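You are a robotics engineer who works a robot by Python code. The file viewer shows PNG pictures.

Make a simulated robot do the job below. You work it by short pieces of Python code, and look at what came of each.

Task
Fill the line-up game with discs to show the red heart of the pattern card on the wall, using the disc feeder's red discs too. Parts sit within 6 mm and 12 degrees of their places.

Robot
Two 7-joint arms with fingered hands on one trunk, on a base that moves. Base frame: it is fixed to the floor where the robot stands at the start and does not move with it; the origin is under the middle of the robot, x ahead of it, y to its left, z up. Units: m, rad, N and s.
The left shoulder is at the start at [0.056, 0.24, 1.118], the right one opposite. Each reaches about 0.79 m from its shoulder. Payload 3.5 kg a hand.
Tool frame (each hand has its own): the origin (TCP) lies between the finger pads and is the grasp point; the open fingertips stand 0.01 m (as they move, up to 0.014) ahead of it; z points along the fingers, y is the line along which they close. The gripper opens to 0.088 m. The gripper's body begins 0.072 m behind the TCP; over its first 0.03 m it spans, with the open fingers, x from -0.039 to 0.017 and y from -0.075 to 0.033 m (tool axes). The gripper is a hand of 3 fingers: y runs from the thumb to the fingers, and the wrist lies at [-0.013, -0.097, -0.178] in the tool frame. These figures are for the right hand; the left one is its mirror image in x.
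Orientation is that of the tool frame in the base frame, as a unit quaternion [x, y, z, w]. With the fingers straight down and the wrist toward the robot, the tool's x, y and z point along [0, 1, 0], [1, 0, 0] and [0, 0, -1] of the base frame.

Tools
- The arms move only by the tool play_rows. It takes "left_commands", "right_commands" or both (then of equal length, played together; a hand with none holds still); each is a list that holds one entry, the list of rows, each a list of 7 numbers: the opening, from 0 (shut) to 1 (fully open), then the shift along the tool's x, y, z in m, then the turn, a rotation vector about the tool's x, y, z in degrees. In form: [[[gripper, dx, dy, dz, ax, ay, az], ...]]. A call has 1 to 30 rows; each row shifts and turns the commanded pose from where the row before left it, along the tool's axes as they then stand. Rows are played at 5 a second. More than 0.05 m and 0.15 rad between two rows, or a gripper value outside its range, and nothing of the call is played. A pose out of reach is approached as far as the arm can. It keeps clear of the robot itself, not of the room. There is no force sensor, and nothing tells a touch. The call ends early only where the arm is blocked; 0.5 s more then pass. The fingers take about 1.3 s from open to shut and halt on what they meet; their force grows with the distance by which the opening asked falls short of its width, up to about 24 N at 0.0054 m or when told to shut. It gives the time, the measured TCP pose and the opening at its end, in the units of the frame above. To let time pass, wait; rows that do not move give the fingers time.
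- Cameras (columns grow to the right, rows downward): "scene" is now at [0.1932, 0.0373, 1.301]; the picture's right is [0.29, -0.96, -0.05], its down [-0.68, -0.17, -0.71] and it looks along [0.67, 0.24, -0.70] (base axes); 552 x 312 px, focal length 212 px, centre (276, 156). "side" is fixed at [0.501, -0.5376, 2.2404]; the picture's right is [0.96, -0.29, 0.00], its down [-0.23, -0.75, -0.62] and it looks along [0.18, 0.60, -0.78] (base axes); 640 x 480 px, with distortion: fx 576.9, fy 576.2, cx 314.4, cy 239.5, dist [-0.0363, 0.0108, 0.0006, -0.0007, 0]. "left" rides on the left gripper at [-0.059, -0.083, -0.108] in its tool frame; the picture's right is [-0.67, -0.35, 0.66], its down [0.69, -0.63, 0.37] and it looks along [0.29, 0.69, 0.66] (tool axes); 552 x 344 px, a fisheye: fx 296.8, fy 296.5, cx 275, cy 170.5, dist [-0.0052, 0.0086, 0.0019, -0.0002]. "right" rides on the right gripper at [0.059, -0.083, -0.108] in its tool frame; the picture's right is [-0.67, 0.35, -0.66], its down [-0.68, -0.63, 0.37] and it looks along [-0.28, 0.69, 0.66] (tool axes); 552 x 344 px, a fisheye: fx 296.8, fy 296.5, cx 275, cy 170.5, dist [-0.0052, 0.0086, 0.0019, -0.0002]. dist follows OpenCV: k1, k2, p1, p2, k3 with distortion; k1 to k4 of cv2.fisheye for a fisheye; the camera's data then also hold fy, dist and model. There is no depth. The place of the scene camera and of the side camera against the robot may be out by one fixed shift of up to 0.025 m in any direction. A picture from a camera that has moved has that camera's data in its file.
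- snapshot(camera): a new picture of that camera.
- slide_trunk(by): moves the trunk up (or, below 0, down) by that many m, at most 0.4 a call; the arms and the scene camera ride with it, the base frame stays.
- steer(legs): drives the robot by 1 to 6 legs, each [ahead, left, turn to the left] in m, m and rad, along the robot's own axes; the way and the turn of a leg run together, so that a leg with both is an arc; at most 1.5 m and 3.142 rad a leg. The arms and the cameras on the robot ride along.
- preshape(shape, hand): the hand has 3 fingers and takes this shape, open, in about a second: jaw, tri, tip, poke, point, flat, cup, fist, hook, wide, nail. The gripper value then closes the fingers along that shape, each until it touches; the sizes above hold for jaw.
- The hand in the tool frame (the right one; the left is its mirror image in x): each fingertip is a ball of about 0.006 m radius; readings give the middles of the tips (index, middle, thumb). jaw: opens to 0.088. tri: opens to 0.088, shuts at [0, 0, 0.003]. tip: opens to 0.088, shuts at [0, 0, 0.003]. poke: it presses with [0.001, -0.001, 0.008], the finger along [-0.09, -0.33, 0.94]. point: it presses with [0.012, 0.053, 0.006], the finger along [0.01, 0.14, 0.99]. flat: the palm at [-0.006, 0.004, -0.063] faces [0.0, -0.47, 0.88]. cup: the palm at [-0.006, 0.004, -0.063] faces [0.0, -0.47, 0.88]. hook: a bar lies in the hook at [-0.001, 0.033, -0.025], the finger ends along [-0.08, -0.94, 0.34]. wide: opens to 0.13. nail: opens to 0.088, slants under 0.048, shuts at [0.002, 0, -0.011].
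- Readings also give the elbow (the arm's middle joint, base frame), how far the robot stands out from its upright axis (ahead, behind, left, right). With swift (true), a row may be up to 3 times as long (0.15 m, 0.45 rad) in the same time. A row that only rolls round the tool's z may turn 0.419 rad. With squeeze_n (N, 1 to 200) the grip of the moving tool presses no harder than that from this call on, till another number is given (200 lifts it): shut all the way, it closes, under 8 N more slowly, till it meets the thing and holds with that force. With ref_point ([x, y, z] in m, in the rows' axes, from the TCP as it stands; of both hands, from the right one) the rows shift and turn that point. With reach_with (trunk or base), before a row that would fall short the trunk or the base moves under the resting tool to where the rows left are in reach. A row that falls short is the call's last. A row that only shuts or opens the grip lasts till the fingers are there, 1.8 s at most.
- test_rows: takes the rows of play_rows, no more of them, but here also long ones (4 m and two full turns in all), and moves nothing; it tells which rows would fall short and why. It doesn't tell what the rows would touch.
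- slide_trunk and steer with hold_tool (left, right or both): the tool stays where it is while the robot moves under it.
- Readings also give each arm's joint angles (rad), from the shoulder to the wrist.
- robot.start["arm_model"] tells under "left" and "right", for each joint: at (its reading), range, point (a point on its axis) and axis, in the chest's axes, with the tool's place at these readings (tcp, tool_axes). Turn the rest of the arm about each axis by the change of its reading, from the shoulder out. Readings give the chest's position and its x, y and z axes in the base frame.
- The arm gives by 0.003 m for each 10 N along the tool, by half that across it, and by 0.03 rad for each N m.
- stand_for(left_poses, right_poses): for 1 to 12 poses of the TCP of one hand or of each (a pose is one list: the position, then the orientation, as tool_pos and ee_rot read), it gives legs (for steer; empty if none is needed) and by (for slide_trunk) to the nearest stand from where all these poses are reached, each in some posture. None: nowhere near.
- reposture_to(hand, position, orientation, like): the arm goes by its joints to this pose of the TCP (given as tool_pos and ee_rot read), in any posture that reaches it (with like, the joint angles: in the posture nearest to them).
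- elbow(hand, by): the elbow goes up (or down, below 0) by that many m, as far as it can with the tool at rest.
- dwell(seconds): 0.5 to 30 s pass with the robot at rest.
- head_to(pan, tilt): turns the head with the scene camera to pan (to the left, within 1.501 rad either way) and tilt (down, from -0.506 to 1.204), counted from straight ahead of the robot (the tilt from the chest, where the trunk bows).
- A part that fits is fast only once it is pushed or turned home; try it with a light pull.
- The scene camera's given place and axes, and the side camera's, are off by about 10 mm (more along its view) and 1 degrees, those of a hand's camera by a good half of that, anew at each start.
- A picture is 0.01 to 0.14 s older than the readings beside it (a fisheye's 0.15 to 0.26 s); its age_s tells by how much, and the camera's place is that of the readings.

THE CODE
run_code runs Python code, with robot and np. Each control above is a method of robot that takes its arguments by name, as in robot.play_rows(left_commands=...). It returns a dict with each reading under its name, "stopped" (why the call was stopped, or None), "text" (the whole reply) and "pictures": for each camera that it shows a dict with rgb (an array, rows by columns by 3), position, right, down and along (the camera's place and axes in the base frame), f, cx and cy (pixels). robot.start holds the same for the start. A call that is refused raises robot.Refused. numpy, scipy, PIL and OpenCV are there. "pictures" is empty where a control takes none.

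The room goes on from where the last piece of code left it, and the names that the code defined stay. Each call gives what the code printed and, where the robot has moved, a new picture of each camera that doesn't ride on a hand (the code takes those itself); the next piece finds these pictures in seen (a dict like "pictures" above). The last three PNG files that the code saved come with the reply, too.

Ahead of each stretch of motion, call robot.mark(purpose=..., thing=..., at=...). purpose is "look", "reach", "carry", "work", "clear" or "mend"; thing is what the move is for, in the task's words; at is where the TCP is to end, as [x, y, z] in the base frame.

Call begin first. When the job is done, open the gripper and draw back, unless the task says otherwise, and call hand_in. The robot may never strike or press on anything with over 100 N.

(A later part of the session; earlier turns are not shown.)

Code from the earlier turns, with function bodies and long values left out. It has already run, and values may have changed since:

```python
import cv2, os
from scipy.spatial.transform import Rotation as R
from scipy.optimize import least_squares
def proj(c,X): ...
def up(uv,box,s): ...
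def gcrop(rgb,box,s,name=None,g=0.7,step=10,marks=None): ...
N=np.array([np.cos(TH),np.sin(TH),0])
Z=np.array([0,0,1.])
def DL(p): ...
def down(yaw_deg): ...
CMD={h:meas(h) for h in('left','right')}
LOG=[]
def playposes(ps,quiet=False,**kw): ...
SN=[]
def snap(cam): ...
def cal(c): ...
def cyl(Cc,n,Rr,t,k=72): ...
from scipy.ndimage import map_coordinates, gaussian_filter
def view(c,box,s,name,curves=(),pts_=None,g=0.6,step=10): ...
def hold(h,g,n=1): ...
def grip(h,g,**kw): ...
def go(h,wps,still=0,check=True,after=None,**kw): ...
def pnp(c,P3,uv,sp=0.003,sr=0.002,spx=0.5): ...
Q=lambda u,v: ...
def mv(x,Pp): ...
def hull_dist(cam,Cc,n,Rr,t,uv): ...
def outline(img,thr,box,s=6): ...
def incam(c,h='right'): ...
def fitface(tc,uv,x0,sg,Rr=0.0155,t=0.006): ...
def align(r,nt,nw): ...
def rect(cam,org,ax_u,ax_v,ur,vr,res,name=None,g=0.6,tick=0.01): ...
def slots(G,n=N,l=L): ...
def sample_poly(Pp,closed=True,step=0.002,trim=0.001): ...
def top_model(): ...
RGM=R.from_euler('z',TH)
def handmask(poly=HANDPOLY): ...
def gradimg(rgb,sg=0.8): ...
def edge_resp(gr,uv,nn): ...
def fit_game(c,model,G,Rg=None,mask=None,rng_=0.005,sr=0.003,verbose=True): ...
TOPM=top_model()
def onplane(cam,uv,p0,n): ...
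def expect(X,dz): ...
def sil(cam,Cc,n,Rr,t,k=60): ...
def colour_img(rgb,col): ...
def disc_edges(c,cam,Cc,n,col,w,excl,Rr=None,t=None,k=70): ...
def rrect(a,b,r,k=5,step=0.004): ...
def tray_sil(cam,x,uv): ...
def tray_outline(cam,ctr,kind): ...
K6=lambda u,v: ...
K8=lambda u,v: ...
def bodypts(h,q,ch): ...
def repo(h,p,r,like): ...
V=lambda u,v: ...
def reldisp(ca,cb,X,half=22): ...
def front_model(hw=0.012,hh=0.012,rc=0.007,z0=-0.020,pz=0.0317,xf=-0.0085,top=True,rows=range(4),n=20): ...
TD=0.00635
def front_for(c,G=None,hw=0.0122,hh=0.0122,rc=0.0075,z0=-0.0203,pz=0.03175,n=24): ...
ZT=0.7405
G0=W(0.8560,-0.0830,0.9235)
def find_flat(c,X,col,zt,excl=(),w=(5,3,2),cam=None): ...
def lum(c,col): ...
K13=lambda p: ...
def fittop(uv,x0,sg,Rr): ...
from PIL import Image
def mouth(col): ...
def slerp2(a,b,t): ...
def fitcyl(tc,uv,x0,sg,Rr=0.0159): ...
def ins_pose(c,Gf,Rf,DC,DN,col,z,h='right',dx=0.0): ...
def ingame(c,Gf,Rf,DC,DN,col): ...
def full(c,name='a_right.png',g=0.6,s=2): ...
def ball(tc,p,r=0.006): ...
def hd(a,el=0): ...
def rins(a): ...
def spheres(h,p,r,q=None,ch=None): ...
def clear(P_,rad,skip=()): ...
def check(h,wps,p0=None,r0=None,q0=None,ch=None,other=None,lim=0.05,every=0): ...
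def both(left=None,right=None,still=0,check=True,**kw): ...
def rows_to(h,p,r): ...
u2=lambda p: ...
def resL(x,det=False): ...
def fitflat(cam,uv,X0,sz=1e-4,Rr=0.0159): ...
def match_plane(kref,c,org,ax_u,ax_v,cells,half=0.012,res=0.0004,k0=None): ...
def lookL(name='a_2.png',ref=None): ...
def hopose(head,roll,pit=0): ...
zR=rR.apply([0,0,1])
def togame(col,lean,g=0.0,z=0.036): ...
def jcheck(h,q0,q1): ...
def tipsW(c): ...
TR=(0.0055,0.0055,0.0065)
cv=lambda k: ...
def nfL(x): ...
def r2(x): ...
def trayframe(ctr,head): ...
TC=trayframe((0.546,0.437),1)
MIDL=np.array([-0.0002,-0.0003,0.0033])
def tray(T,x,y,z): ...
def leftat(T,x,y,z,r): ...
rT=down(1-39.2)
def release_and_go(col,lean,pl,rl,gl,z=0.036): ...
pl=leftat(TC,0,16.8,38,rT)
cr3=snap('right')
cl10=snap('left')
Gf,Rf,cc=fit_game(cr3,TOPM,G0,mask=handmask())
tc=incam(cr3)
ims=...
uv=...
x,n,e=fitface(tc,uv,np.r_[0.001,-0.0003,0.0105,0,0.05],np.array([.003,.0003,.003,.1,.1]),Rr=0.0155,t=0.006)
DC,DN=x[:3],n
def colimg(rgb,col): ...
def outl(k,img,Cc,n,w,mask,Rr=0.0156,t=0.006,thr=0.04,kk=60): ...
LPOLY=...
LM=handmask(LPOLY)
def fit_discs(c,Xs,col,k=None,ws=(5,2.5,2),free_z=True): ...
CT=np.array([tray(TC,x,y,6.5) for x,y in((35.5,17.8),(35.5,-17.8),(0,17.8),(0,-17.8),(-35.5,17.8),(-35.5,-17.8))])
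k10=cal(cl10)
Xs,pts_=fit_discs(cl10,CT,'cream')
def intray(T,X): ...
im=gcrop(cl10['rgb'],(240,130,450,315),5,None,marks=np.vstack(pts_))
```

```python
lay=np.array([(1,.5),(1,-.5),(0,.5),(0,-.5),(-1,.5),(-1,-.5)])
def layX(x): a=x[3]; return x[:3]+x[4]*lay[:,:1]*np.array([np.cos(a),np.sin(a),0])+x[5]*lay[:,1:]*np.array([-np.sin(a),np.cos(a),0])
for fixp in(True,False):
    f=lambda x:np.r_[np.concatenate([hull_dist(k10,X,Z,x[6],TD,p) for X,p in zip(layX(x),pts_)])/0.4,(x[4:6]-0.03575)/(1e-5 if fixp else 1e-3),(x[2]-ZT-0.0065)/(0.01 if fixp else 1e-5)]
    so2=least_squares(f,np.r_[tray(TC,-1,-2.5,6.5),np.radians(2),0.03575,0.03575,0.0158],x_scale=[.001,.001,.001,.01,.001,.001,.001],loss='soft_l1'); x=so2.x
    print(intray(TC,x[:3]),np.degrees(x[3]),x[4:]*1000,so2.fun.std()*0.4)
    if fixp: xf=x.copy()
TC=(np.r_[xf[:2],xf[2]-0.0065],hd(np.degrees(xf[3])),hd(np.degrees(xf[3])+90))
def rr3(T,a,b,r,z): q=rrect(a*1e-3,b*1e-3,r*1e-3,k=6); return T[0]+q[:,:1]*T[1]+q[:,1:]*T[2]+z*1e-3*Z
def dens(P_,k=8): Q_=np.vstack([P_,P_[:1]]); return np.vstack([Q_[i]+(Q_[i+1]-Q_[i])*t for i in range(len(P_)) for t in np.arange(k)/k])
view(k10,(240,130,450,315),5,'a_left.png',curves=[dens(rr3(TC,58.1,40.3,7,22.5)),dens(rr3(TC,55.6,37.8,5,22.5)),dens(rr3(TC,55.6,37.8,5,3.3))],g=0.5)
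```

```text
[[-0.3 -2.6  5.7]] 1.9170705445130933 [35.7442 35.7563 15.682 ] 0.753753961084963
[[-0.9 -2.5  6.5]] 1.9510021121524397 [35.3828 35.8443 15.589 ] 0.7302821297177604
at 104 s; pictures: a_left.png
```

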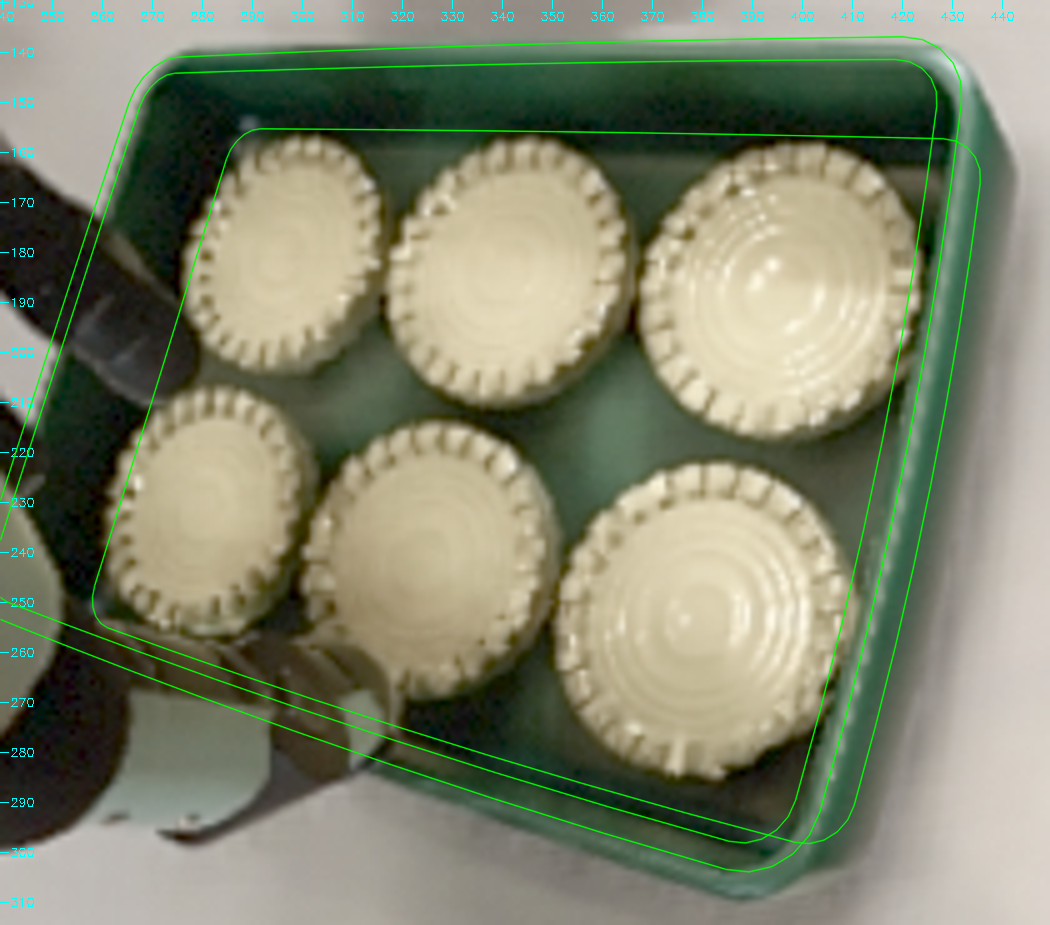

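```python
def ins_rows(c,Gf,Rf,DC,DN,col,zend=0.005,g=0.0):
    p1,r1=ins_pose(c,Gf,Rf,DC,DN,col,0.0); return [(p1+z*Z,r1,g) for z in(0.021,0.018,0.012,zend)]
def lean_rot(T,yaw,lean=0,roll=0.3):
    return down(np.degrees(np.arctan2(T[1][1],T[1][0]))+yaw)*R.from_rotvec(np.radians([roll,lean,0]))
rT=lean_rot(TC,-38,3); print('knuckle shift in tray',intray(TC,TC[0]+rT.apply([0,0,-0.1])))
THB=np.array([0.0002,-0.0243,0.003])
offL=CMD['left'][0]-cl10['tp']
pl=tray(TC,-17.9,30.8,19.5)-rT.apply(THB)+offL
pr=ins_rows(cr3,Gf,Rf,DC,DN,5)
robot.mark(purpose='carry',thing='cream disc into column 5',at=[float(a) for a in pr[-1][0]])
playposes({'left':[(pl+0.014*Z,rT,0.375),(pl+0.006*Z,rT,0.375),(pl,rT,0.375)],'right':pr+pr[-1:]})
cr4=snap('right'); cl11=snap('left'); print(cl11['tips'].tolist(),cr4['tips'].tolist())
Gf,Rf,cc=fit_game(cr4,TOPM,G0,mask=handmask()); ingame(cr4,Gf,Rf,DC,DN,5)
tc=incam(cr4); ims=[view(tc,(200,170,300,270),6,None,g=0.7),view(tc,(200,170,300,270),6,None,curves=list(cyl(DC,DN,0.0155,0.006)),g=0.7)]
Image.fromarray(np.hstack(ims)).save('a_right.png')
def locate(c,T,xy,col,name='a_left.png',box=(230,130,430,310),sc=5):
    """re-find the tray from the discs that have not moved; tips in the tray's frame"""
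    k=cal(c); X0=np.array([tray(T,x,y,6.5) for x,y in xy]); Xs,pts_=fit_discs(c,X0,col,k)
    f=lambda x:np.r_[np.concatenate([hull_dist(k,X+x,Z,0.0157,TD,p) for X,p in zip(X0,pts_) if len(p)>10])/0.4,x[2]/0.0015]
    x=least_squares(f,np.zeros(3),x_scale=0.001,loss='cauchy').x; T2=(T[0]+x,T[1],T[2]); Xs,pts_=fit_discs(c,X0+x,col,k,ws=(2.5,2))
    print('tray shift',(DL(x)*1000).round(1),'discs',intray(T2,Xs)[:,:2].tolist(),[len(p) for p in pts_]); print('index, thumb',intray(T2,tipsW(c)[[0,2]]).tolist())
    if name: view(k,box,sc,name,curves=[cyl(X,Z,0.0157,TD)[0] for X in Xs]+[ball(k,tipsW(c)[t],TR[t]) for t in(0,2)],g=0.55)
    return T2,Xs
XY6=[(35.75*a,35.75*b) for a,b in lay]
T2,Xs=locate(cl11,TC,XY6,'cream')
```

```text
knuckle shift in tray [[-2.8 -4.4 99.9]]
left n 5 t 105.8 dlz [0.5489 0.4509 0.7619] err mm [ 1.6  1.2 -0.3] deg [-0.01 -0.03 -0.24] open 0.0313 j [ 0.61  1.28 -1.35  1.9   0.8  -0.33  0.35]
right n 5 t 105.8 dlz [ 0.8559 -0.16    0.9375] err mm [-2.  -0.8  2.3] deg [ 0.14  0.12 -0.04] open 0.0011 j [ 0.98  0.94 -0.82  1.04  1.53 -0.8   0.5 ]
[[-0.0003, 0.0233, 0.0036], [0.0068, -0.0029, -0.0392], [0.0013, -0.0232, 0.0035]] [[0.0015, 0.0031, 0.003], [-0.0073, -0.0019, -0.0491], [0.0011, -0.0042, 0.0011]]
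game fit: off mm [-1.5  0.3 -0.6] rot deg [ 0.02 -0.   -0.06] n 305 rms 0.28
disc vs mouth mm [2.2 0.2 5.5] yaw,tilt deg [0.  0.1]
tray shift [0.6 1.1 0.6] discs [[35.8, 17.9], [35.2, -18.0], [0.5, 17.9], [-0.2, -17.5], [-35.3, 17.8], [-35.9, -18.1]] [4, 22, 36, 51, 52, 52]
index, thumb [[18.0, 1.2, 17.9], [-17.8, 30.9, 18.3]]
at 106 s; pictures: scene, side, a_right.png, a_left.png
```

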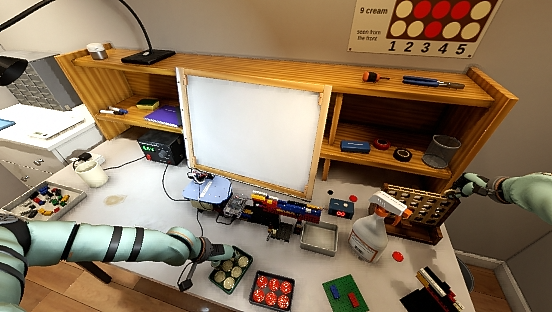

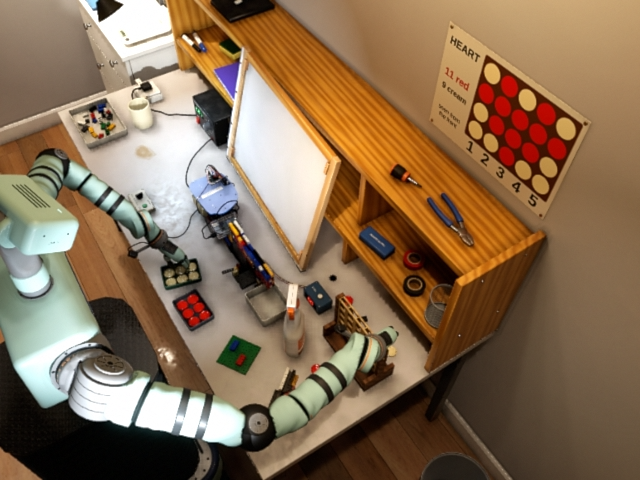

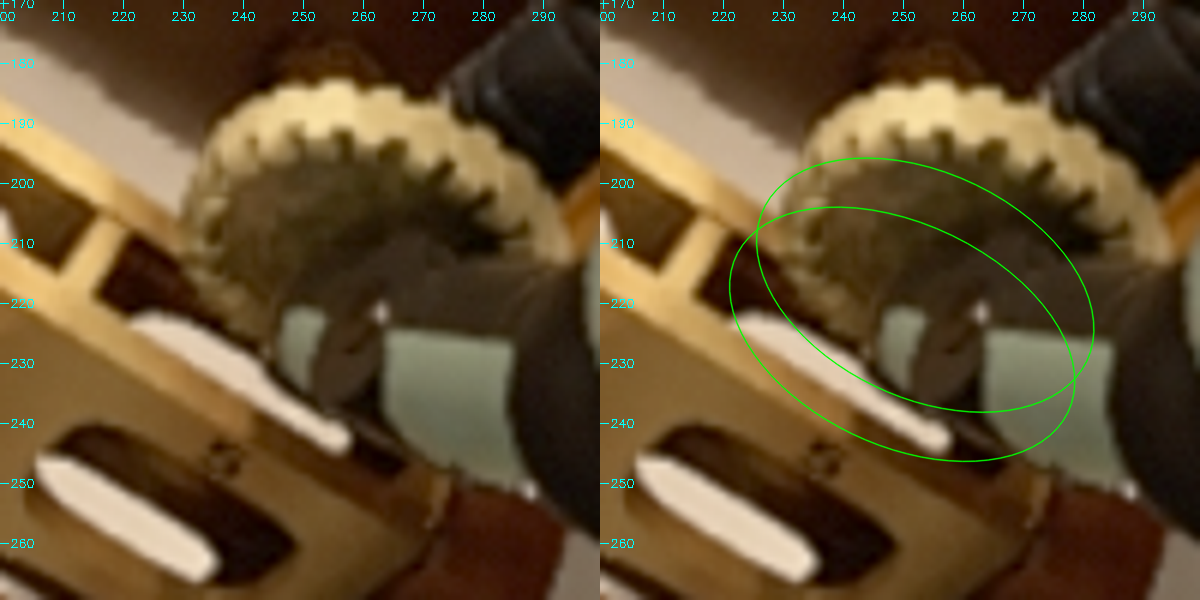

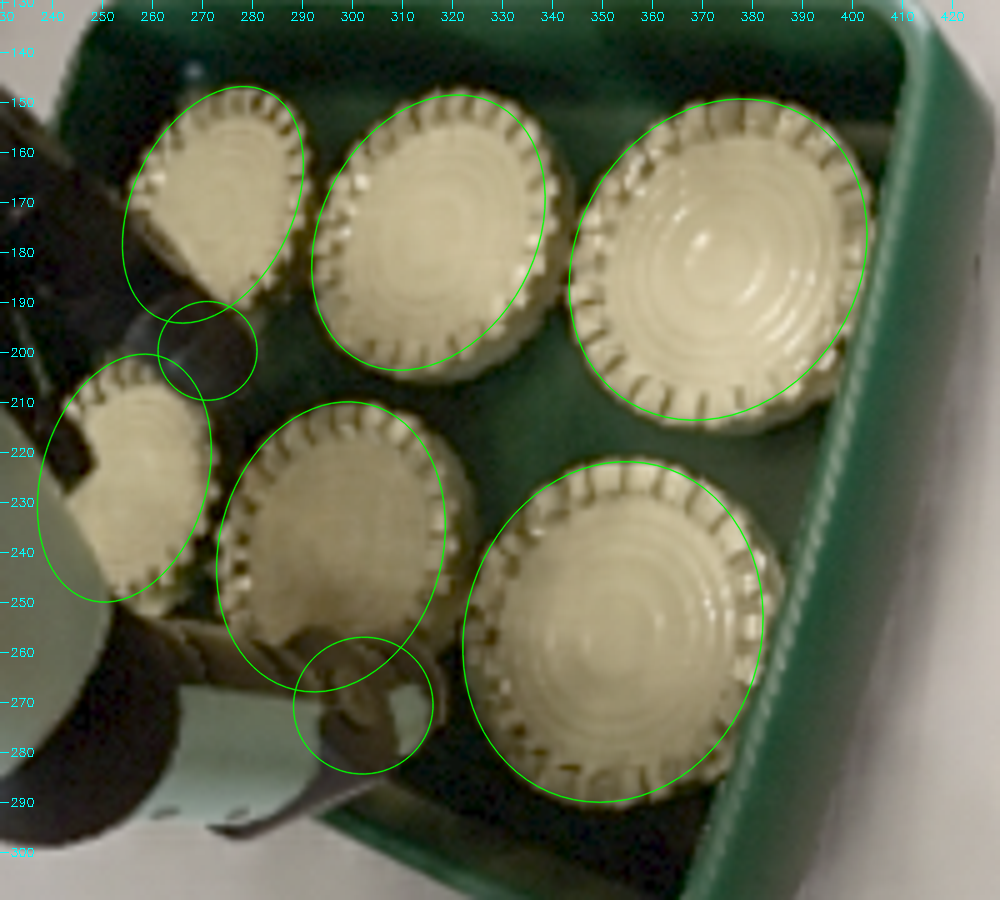

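```python
uv=np.array([up(p,(200,170),6) for p in [(335,80),(290,88),(245,105),(210,135),(190,180),(180,225),(188,280),(215,320),(260,355),(390,90),(440,110),(490,140),(535,190),(565,245)]]).reshape(-1,2)
for sy in(0.002,0.0004):
    x,n,e=fitface(tc,uv,np.r_[0.004,-0.0005,0.001,0,0.1],np.array([.006,sy,.006,.15,.15]),Rr=0.0157,t=0.0062); print((x[:3]*1000).round(1),n.round(3),e); ingame(cr4,Gf,Rf,x[:3],n,5)
ims=[view(tc,(200,170,300,270),6,None,curves=list(cyl(x[:3],n,0.0157,0.0062))+[ball(tc,cr4['tips'][t],TR[t]) for t in(0,2)],g=0.6),view(cc,(200,170,300,270),6,None,pts_=Gf+Rf.apply(TOPM[0]),g=0.6)]
Image.fromarray(np.hstack(ims)).save('a_right.png')
for t in LOG[-3:]: print([l for l in t.split('\n') if l.startswith(('right_tool_pos','right_opening','right_fingert','chest pos','robot x'))])
```

```text
[ 3.6  0.8 -0.7] [0.004 0.996 0.088] [ 0.5 -0.3 -0.2  0.7 -0.2 -0.8  0.3  0.4 -0.3  0.2 -0.1 -0.  -0.5  0.3]
disc vs mouth mm [ 2.2  0.  16.3] yaw,tilt deg [-0.2  1.1]
[ 4.  -0.3 -1.9] [-0.009  0.997  0.07 ] [ 0.4 -0.4 -0.2  0.7 -0.4 -0.8  0.3  0.3 -0.4  0.2  0.   0.1 -0.5 -0.1]
disc vs mouth mm [ 0.9  0.1 17.5] yaw,tilt deg [-1.2  1.9]
['right_tool_pos: [0.5165, 0.3289, 0.8597]', 'right_opening: 0.0002', 'right_fingertips: [[0.0015, 0.0071, 0.0043], [-0.0073, -0.0019, -0.0491], [-0.0005, -0.0076, 0.0032]]', 'robot x, y, heading: [0.1353, 0.2211, 0.267]', 'chest position: [0.1301, 0.2209, 1.2145]']
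['right_tool_pos: [0.8645, 0.0698, 0.9616]', 'right_opening: 0.0002', 'right_fingertips: [[0.0015, 0.0071, 0.0043], [-0.0073, -0.0019, -0.0491], [0.0012, -0.0073, 0.002]]', 'robot x, y, heading: [0.1353, 0.2211, 0.267]', 'chest position: [0.1308, 0.2208, 1.2148]']
['right_tool_pos: [0.8679, 0.07, 0.9375]', 'right_opening: 0.0011', 'right_fingertips: [[0.0015, 0.0031, 0.003], [-0.0073, -0.0019, -0.0491], [0.0011, -0.0042, 0.0011]]', 'robot x, y, heading: [0.1353, 0.2211, 0.267]', 'chest position: [0.1303, 0.2209, 1.2148]']
at 106 s; pictures: a_right.png
```

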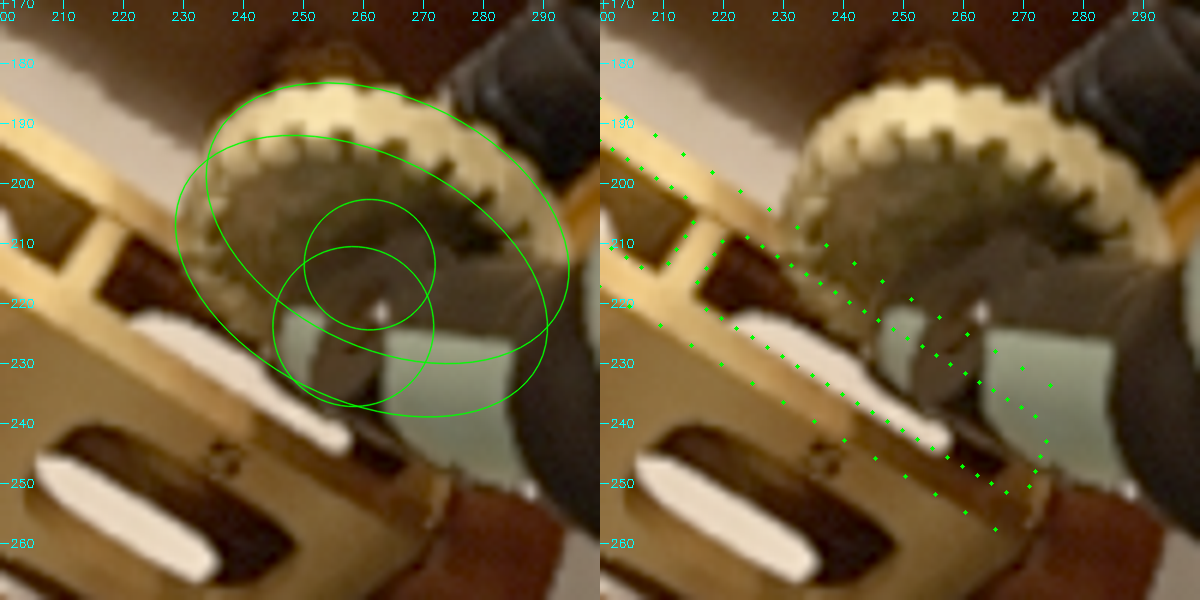

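```python
DC=np.array([0.0035,0.001,-0.0005]); DN=np.array([0.004,0.996,0.088])
p0,r0=CMD['right']; pr=[(p0+0.0018*Z-0.0008*N,r0,0.0),(p0+0.0018*Z-0.0024*N,r0,0.0)]
q0,s0=CMD['left']; sh=0.0007*T2[1]-0.0002*T2[2]
pl=[(q0+sh-0.004*Z,s0,0.375),(q0+sh-0.0003*T2[2]-0.009*Z,s0,0.375),(q0+sh-0.0005*T2[2]-0.0128*Z,s0,0.375)]
robot.mark(purpose='mend',thing='cream disc at the mouth of column 5',at=[float(a) for a in pr[-1][0]])
playposes({'left':pl+pl[-1:],'right':pr})
def lookR(col,DC,DN,name='a_right.png',box=(200,170,300,270),sc=6):
    c=snap('right'); Gf,Rf,cc=fit_game(c,TOPM,G0,mask=handmask()); p,n=ingame(c,Gf,Rf,DC,DN,col); tc=incam(c)
    if name: Image.fromarray(np.hstack([view(tc,box,sc,None,g=0.6),view(tc,box,sc,None,curves=list(cyl(DC,DN,0.0157,0.0062)),g=0.6)])).save(name)
    return c,Gf,Rf,p
cr5,Gf,Rf,p=lookR(5,DC,DN); print(cr5['tips'].tolist())
cl12=snap('left'); print(cl12['tips'].tolist()); T2,Xs=locate(cl12,T2,[XY6[i] for i in(1,3,5)],'cream')
Xs,_=fit_discs(cl12,[tray(T2,*XY6[i],6.5) for i in(2,4)],'cream'); print(intray(T2,Xs))
```

```text
left n 4 t 107.7 dlz [0.549  0.4493 0.7536] err mm [1.2 0.5 4.2] deg [-0.31  0.07 -0.35] open 0.0355 j [ 0.6   1.25 -1.34  1.87  0.79 -0.31  0.34]
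right n 4 t 107.7 dlz [ 0.8555 -0.1595  0.9383] err mm [ 0.  -0.2  1.3] deg [ 0.12  0.28 -0.04] open 0.001 j [ 0.97  0.94 -0.82  1.04  1.53 -0.81  0.51]
game fit: off mm [0.8 0.7 0.1] rot deg [ 0.08 -0.   -0.21] n 301 rms 0.29
disc vs mouth mm [-0.   0.1 16.3] yaw,tilt deg [-0.   1.1]
[[0.0015, 0.0031, 0.003], [-0.0073, -0.0019, -0.0491], [0.0011, -0.0042, 0.0011]]
[[0.0005, 0.0218, 0.0027], [0.0063, -0.0026, -0.0409], [0.0004, -0.023, 0.0017]]
tray shift [-0.7 -0.4 -0.3] discs [[35.6, -17.9], [-0.0, -17.5], [-35.5, -18.0]] [21, 54, 54]
index, thumb [[18.4, 1.8, 10.9], [-17.2, 29.0, 11.8]]
[[  2.9  16.4   6.5]
 [-36.1  17.2   6.5]]
at 108 s; pictures: scene, side, a_right.png, a_left.png
```

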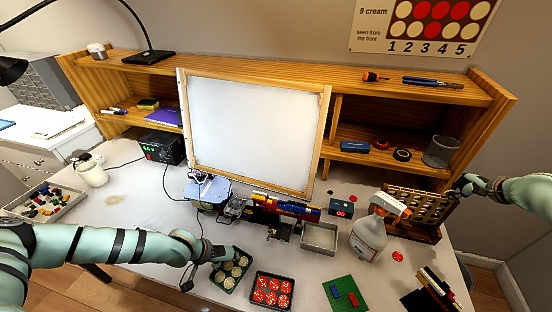

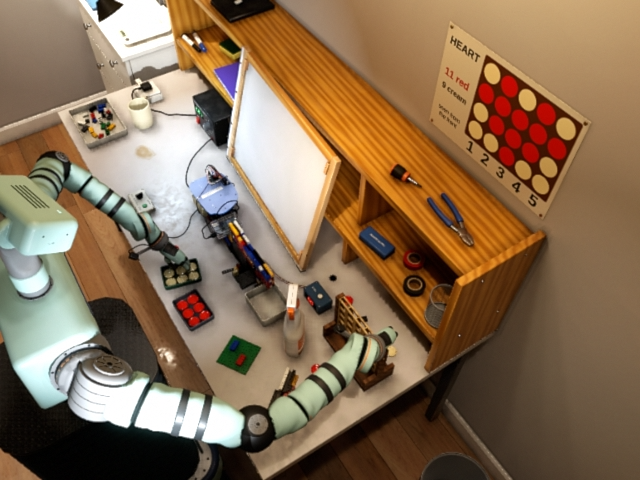

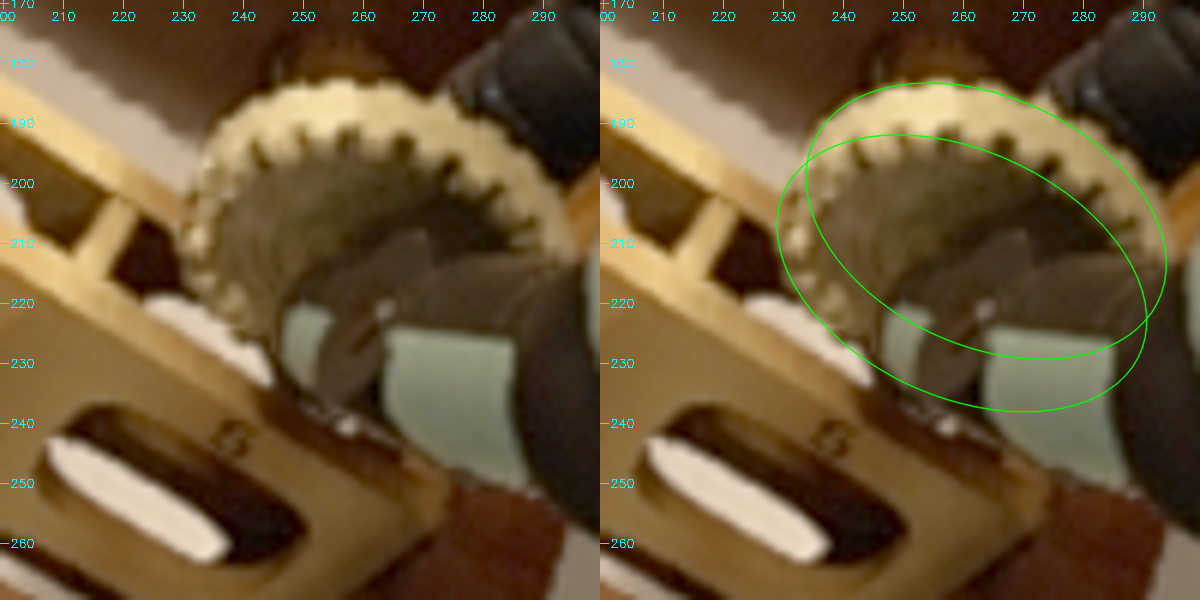

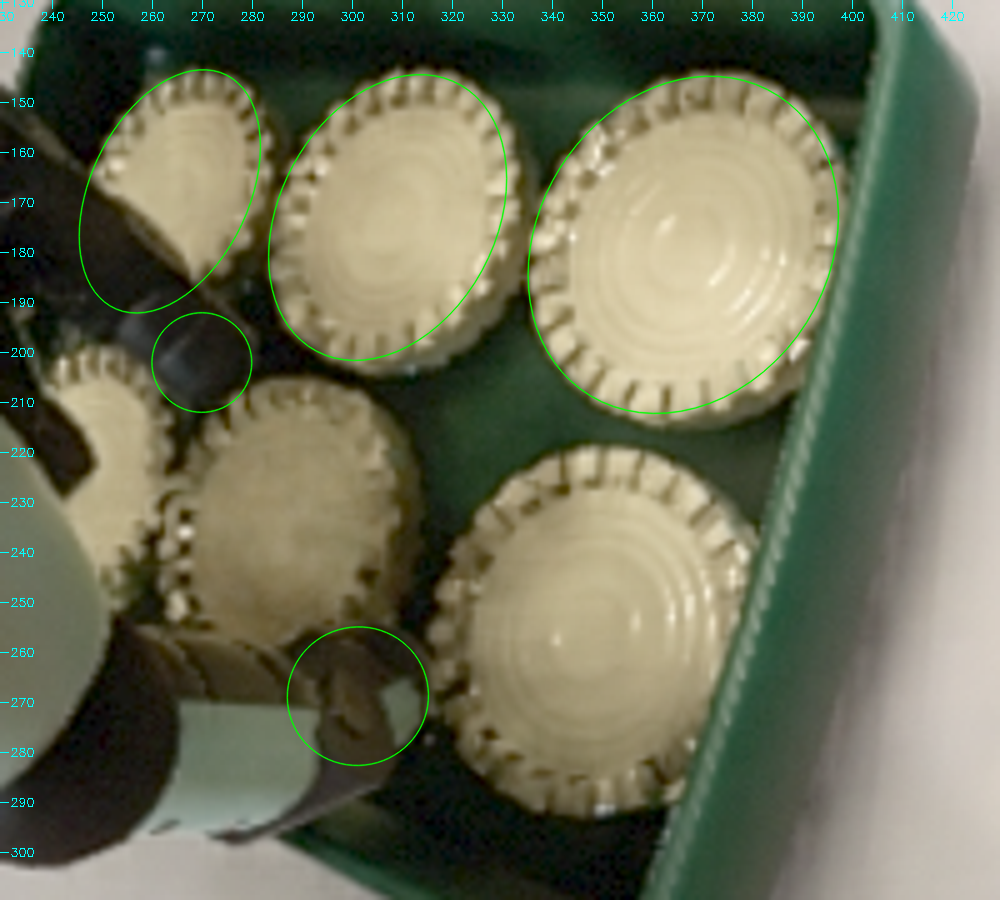

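```python
p0,r0=CMD['right']; pr=[(p0-0.003*Z,r0,0.0),(p0-0.0058*Z,r0,0.0)]
q0,s0=CMD['left']; s1=R.from_rotvec(np.radians(3)*Z)*s0; q1=q0+s0.apply(THB)-s1.apply(THB)
robot.mark(purpose='carry',thing='cream disc into column 5',at=[float(a) for a in pr[-1][0]])
playposes({'left':[(q1,s1,0.375),(q1,s1,0.0)],'right':pr},squeeze_n=9)
cr6,Gf,Rf,p=lookR(5,DC,DN); print(cr6['tips'].tolist())
cl13=snap('left'); print(cl13['tips'].tolist()); T2,Xs=locate(cl13,T2,[XY6[i] for i in(1,3,5)],'cream')
Xs,_=fit_discs(cl13,[tray(T2,2.9,16.4,6.5),tray(T2,*XY6[4],6.5)],'cream'); print(intray(T2,Xs))
```

```text
left n 2 t 108.6 dlz [0.5491 0.4493 0.7538] err mm [ 0.4 -0.2  4.4] deg [-0.2   0.18 -0.06] open 0.0297 j [ 0.54  1.24 -1.26  1.88  0.75 -0.37  0.41]
right n 2 t 108.6 dlz [ 0.8543 -0.1602  0.9329] err mm [-1.2 -1.   1.7] deg [ 0.12  0.28 -0.04] open 0.0011 j [ 0.97  0.93 -0.82  1.03  1.53 -0.8   0.49]
game fit: off mm [-0.8 -0.5 -1. ] rot deg [ 0.07 -0.01 -0.25] n 298 rms 0.29
disc vs mouth mm [ 0.3  0.6 12. ] yaw,tilt deg [0.  1.1]
[[0.0015, 0.0031, 0.003], [-0.0073, -0.0019, -0.0491], [0.0017, -0.0039, 0.0027]]
[[-0.0009, 0.0204, 0.0031], [0.0074, -0.0029, -0.047], [0.0009, -0.0201, 0.0014]]
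tray shift [0.1 0.4 0. ] discs [[35.8, -17.8], [-0.0, -17.5], [-35.6, -18.1]] [23, 50, 54]
index, thumb [[17.2, 2.0, 10.5], [-15.1, 26.5, 12.4]]
[[  4.1  16.3   6.5]
 [-36.4  17.2   6.5]]
at 109 s; pictures: scene, side, a_right.png, a_left.png
```

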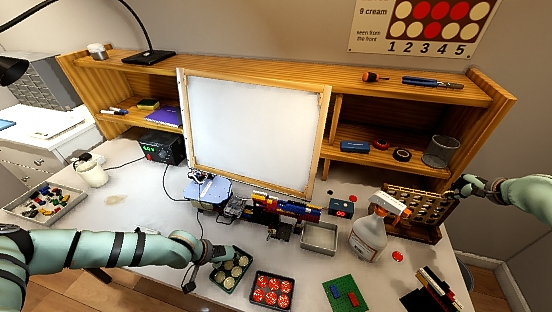

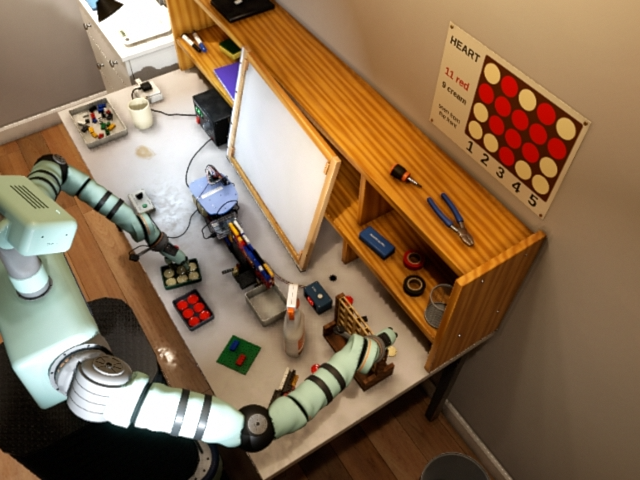

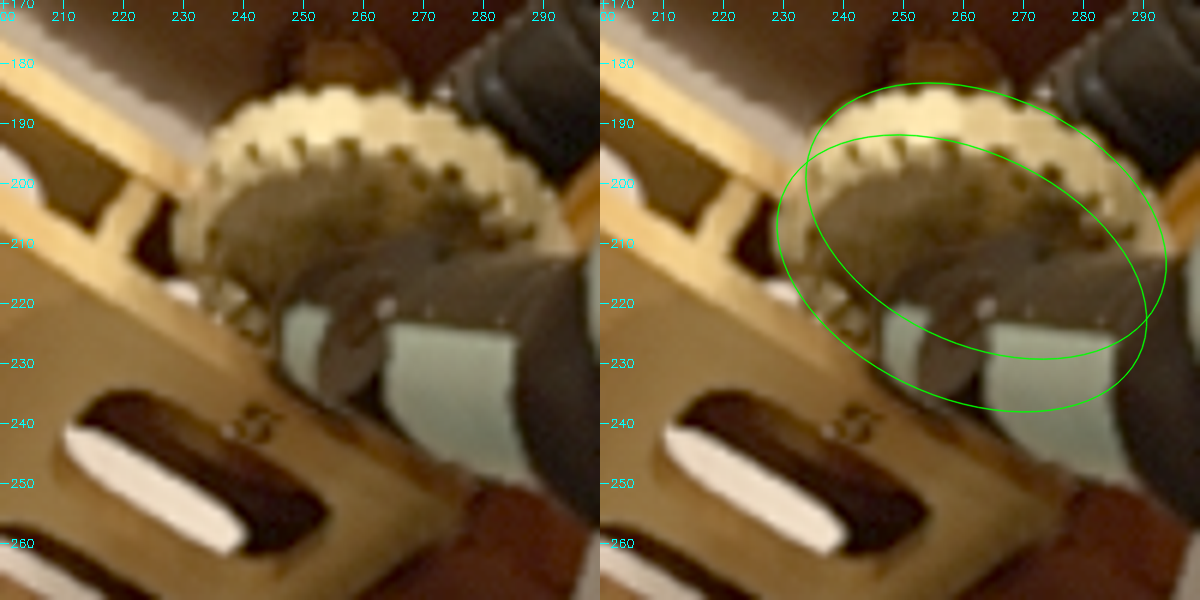

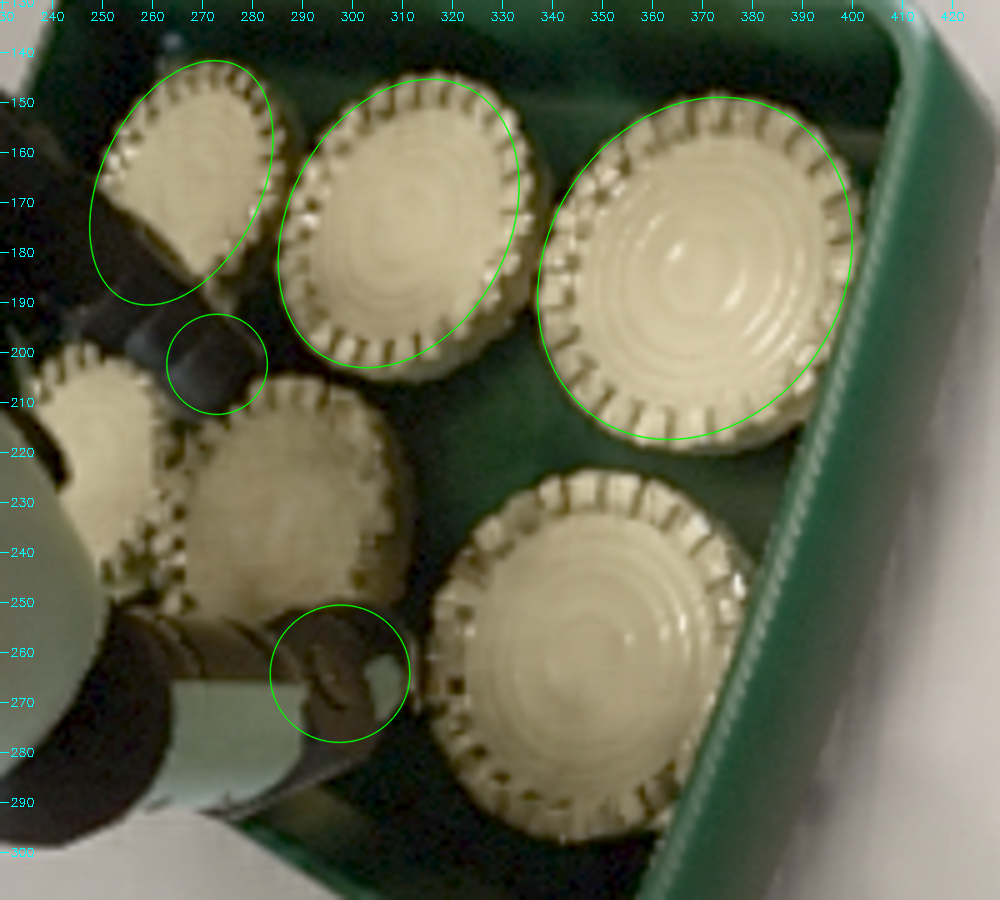

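```python
p0,r0=CMD['right']
robot.mark(purpose='clear',thing='cream disc in column 5',at=[float(a) for a in p0-0.002*Z])
playposes({'right':[(p0-0.002*Z,r0,0.0),(p0-0.002*Z,r0,0.27)]})
q0,s0=CMD['left']; inw=-0.002*T2[2]
robot.mark(purpose='carry',thing='cream disc from the tray',at=[float(a) for a in q0+0.035*Z])
playposes({'left':[(q0+0.005*Z,s0,0.0),(q0+0.011*Z,s0,0.0),(q0+0.02*Z+inw,s0,0.0),(q0+0.035*Z+inw,s0,0.0)]},squeeze_n=2)
cr7=snap('right'); cl14=snap('left'); print(cl14['tips'].tolist())
full(cr7,'a_right.png'); gcrop(cl14['rgb'],(230,130,450,320),5,'a_left.png',g=0.55)
```

```text
right n 2 t 110.5 dlz [ 0.8561 -0.1595  0.9354] err mm [ 0.7 -0.3  6.2] deg [ 0.12  0.28 -0.04] open 0.0308 j [ 0.98  0.92 -0.82  1.02  1.54 -0.8   0.49]
left n 4 t 112.6 dlz [0.551  0.4484 0.7846] err mm [2.7 0.8 0.2] deg [ 0.01  0.29 -0.21] open 0.0274 j [ 0.57  1.31 -1.25  1.98  0.8  -0.43  0.45]
[[-0.001, 0.0204, 0.0026], [0.0067, -0.0028, -0.044], [0.0001, -0.0196, 0.0034]]
at 113 s; pictures: scene, side, a_right.png, a_left.png
```

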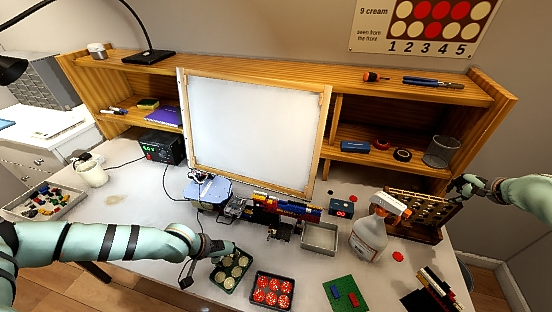

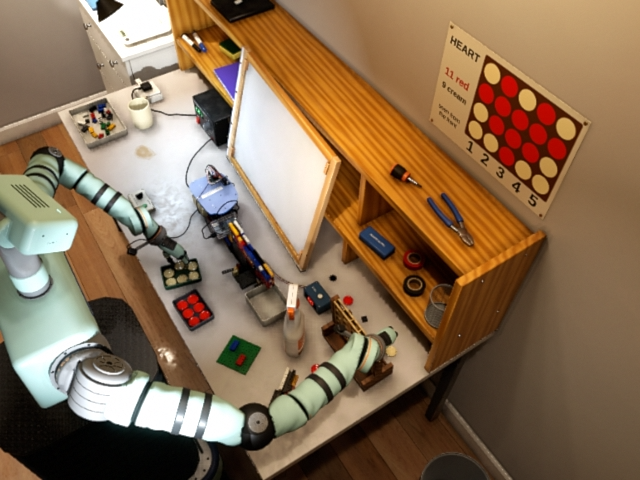

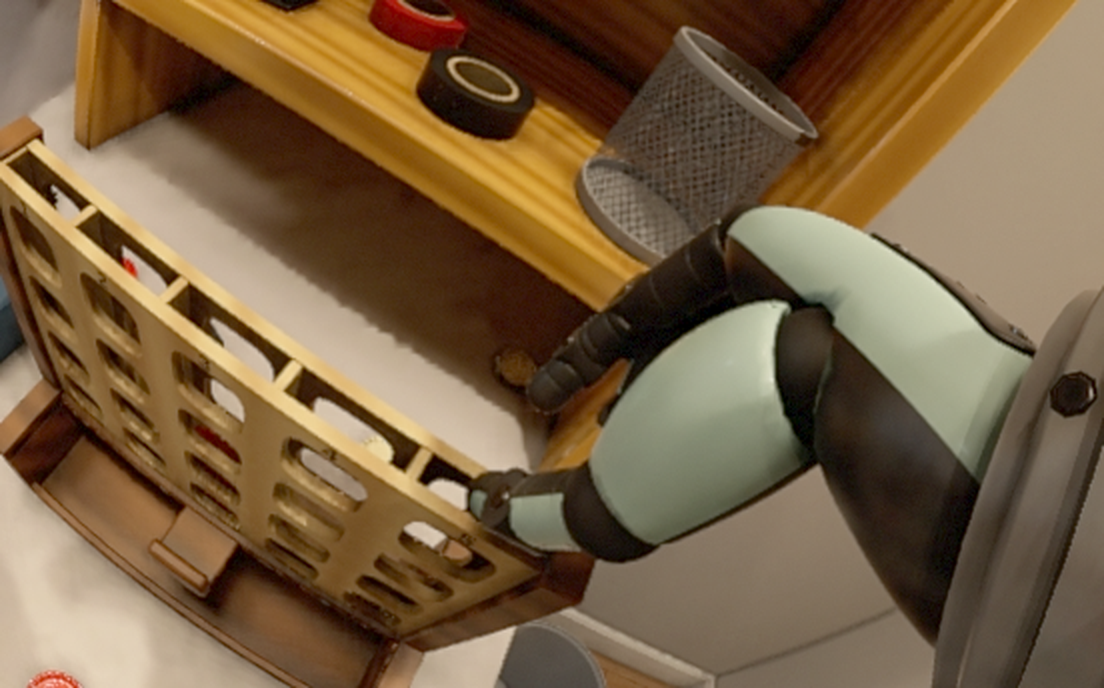

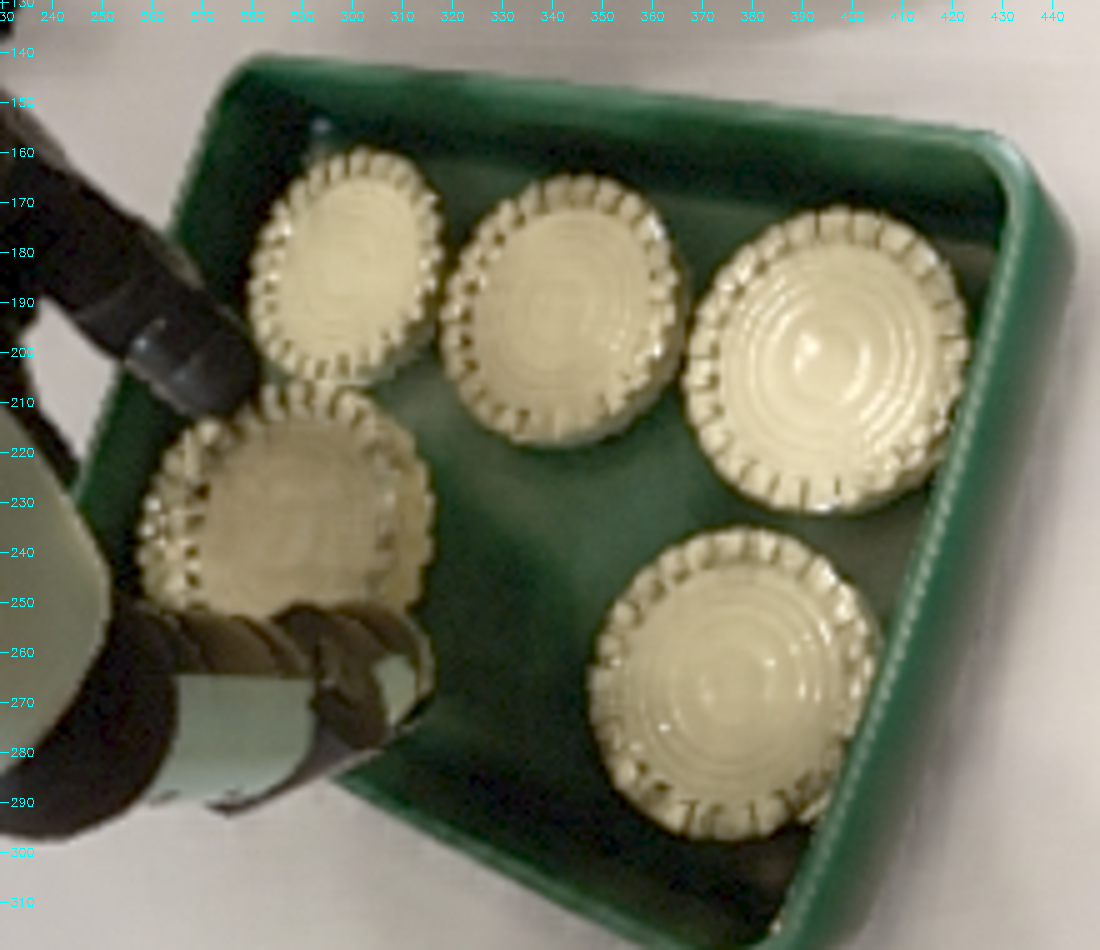

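```python
cd=snap('side'); cs=snap('scene')
old=[c for c in SN if c['cam']=='side'][-2]
Image.fromarray(np.hstack([gcrop(c['rgb'],(300,275,410,400),5,None,step=20) for c in(old,cd)])).save('a_side.png')
gcrop(cs['rgb'],(370,165,490,265),8,'a_scene.png',step=20)
k7=cal(cr7); print(cr7['tips'].tolist(),[DL(x).round(4) for x in tipsW(cr7)])
view(k7,(0,40,330,344),3.3,'a_fit.png',pts_=G0+RGM.apply(TOPM[0]),step=20,curves=[ball(k7,tipsW(cr7)[t],TR[t]) for t in(0,2)])
```

```text
[[0.0003, 0.0181, 0.003], [-0.0071, -0.0029, -0.0399], [0.0001, -0.0189, 0.001]] [array([ 0.875 , -0.1576,  0.9319]), array([ 0.8496, -0.1753,  0.969 ]), array([ 0.838 , -0.1572,  0.93  ])]
at 113 s; pictures: a_side.png, a_scene.png, a_fit.png
```

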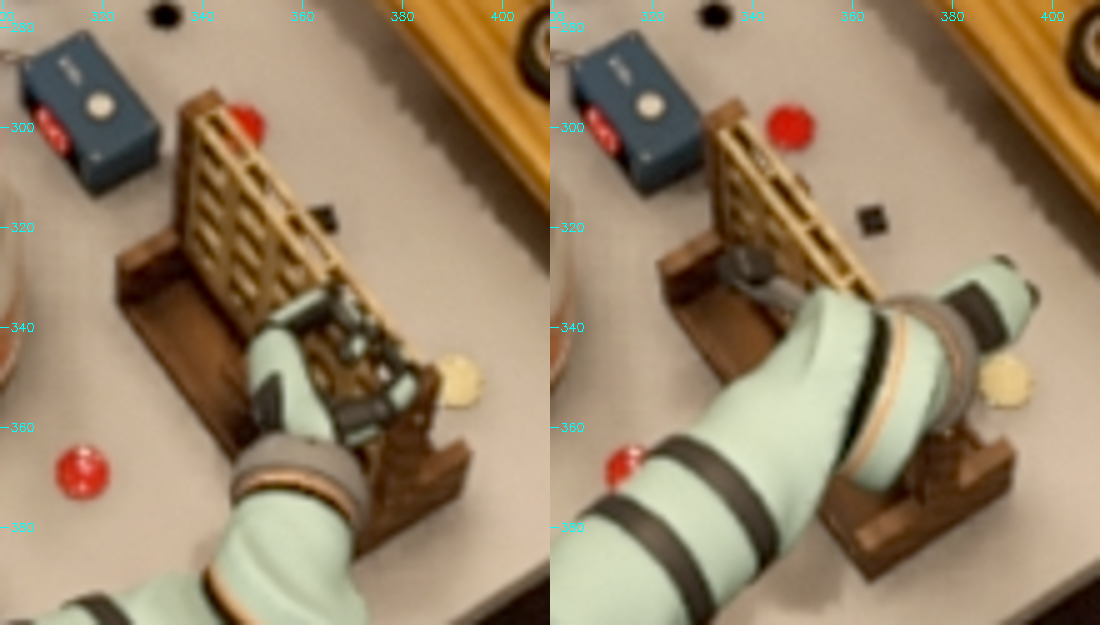

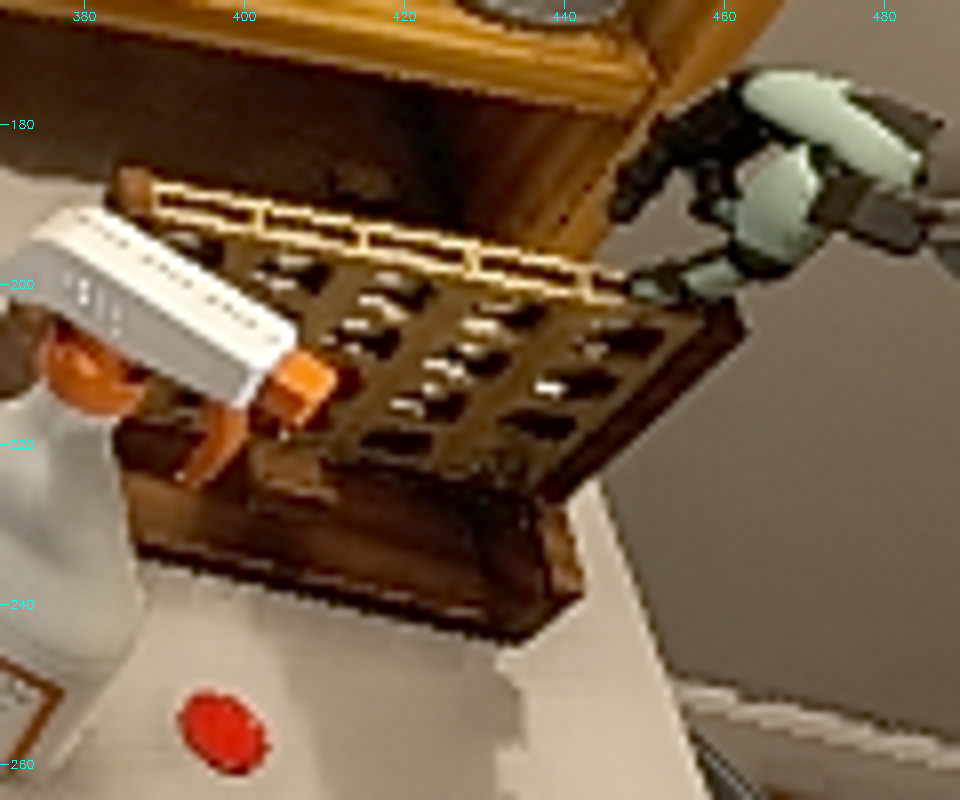

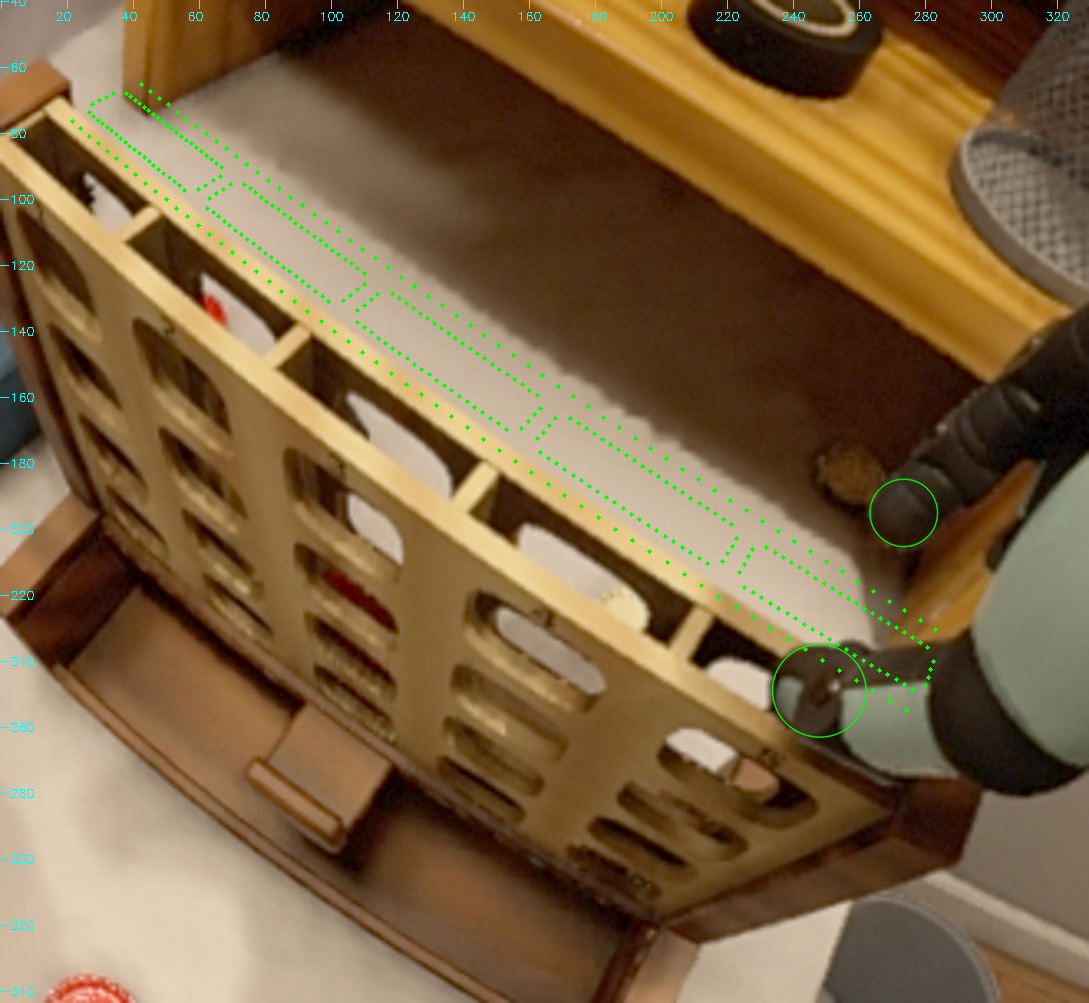

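```python
p0,r0=CMD['right']
robot.mark(purpose='mend',thing='line-up game',at=[float(a) for a in p0+0.02*Z])
playposes({'right':[(p0+0.001*Z,r0,g) for g in(0.22,0.17,0.12,0.07,0.03)]+[(p0+0.005*Z,r0,0.03),(p0+0.012*Z,r0,0.03),(p0+0.024*Z,r0,0.1)]})
cr8=snap('right'); Gf,Rf,cc=fit_game(cr8,TOPM,G0,mask=handmask(),sr=0.03)
view(cc,(0,40,330,344),3.3,'a_fit.png',pts_=Gf+Rf.apply(TOPM[0]),step=20)
cs=snap('scene'); gcrop(cs['rgb'],(370,165,490,265),8,'a_scene.png',step=20,g=0.5)
```

```text
right n 8 t 115.7 dlz [ 0.8562 -0.1588  0.9524] err mm [ 0.7  0.4 -0.8] deg [ 0.09  0.03 -0.13] open 0.0073 j [ 0.99  0.96 -0.82  1.08  1.53 -0.84  0.55]
game fit: off mm [ 0.2 -0.7  1. ] rot deg [-0.11 -0.02 -0.34] n 312 rms 0.27
at 116 s; pictures: scene, side, a_fit.png, a_scene.png
```

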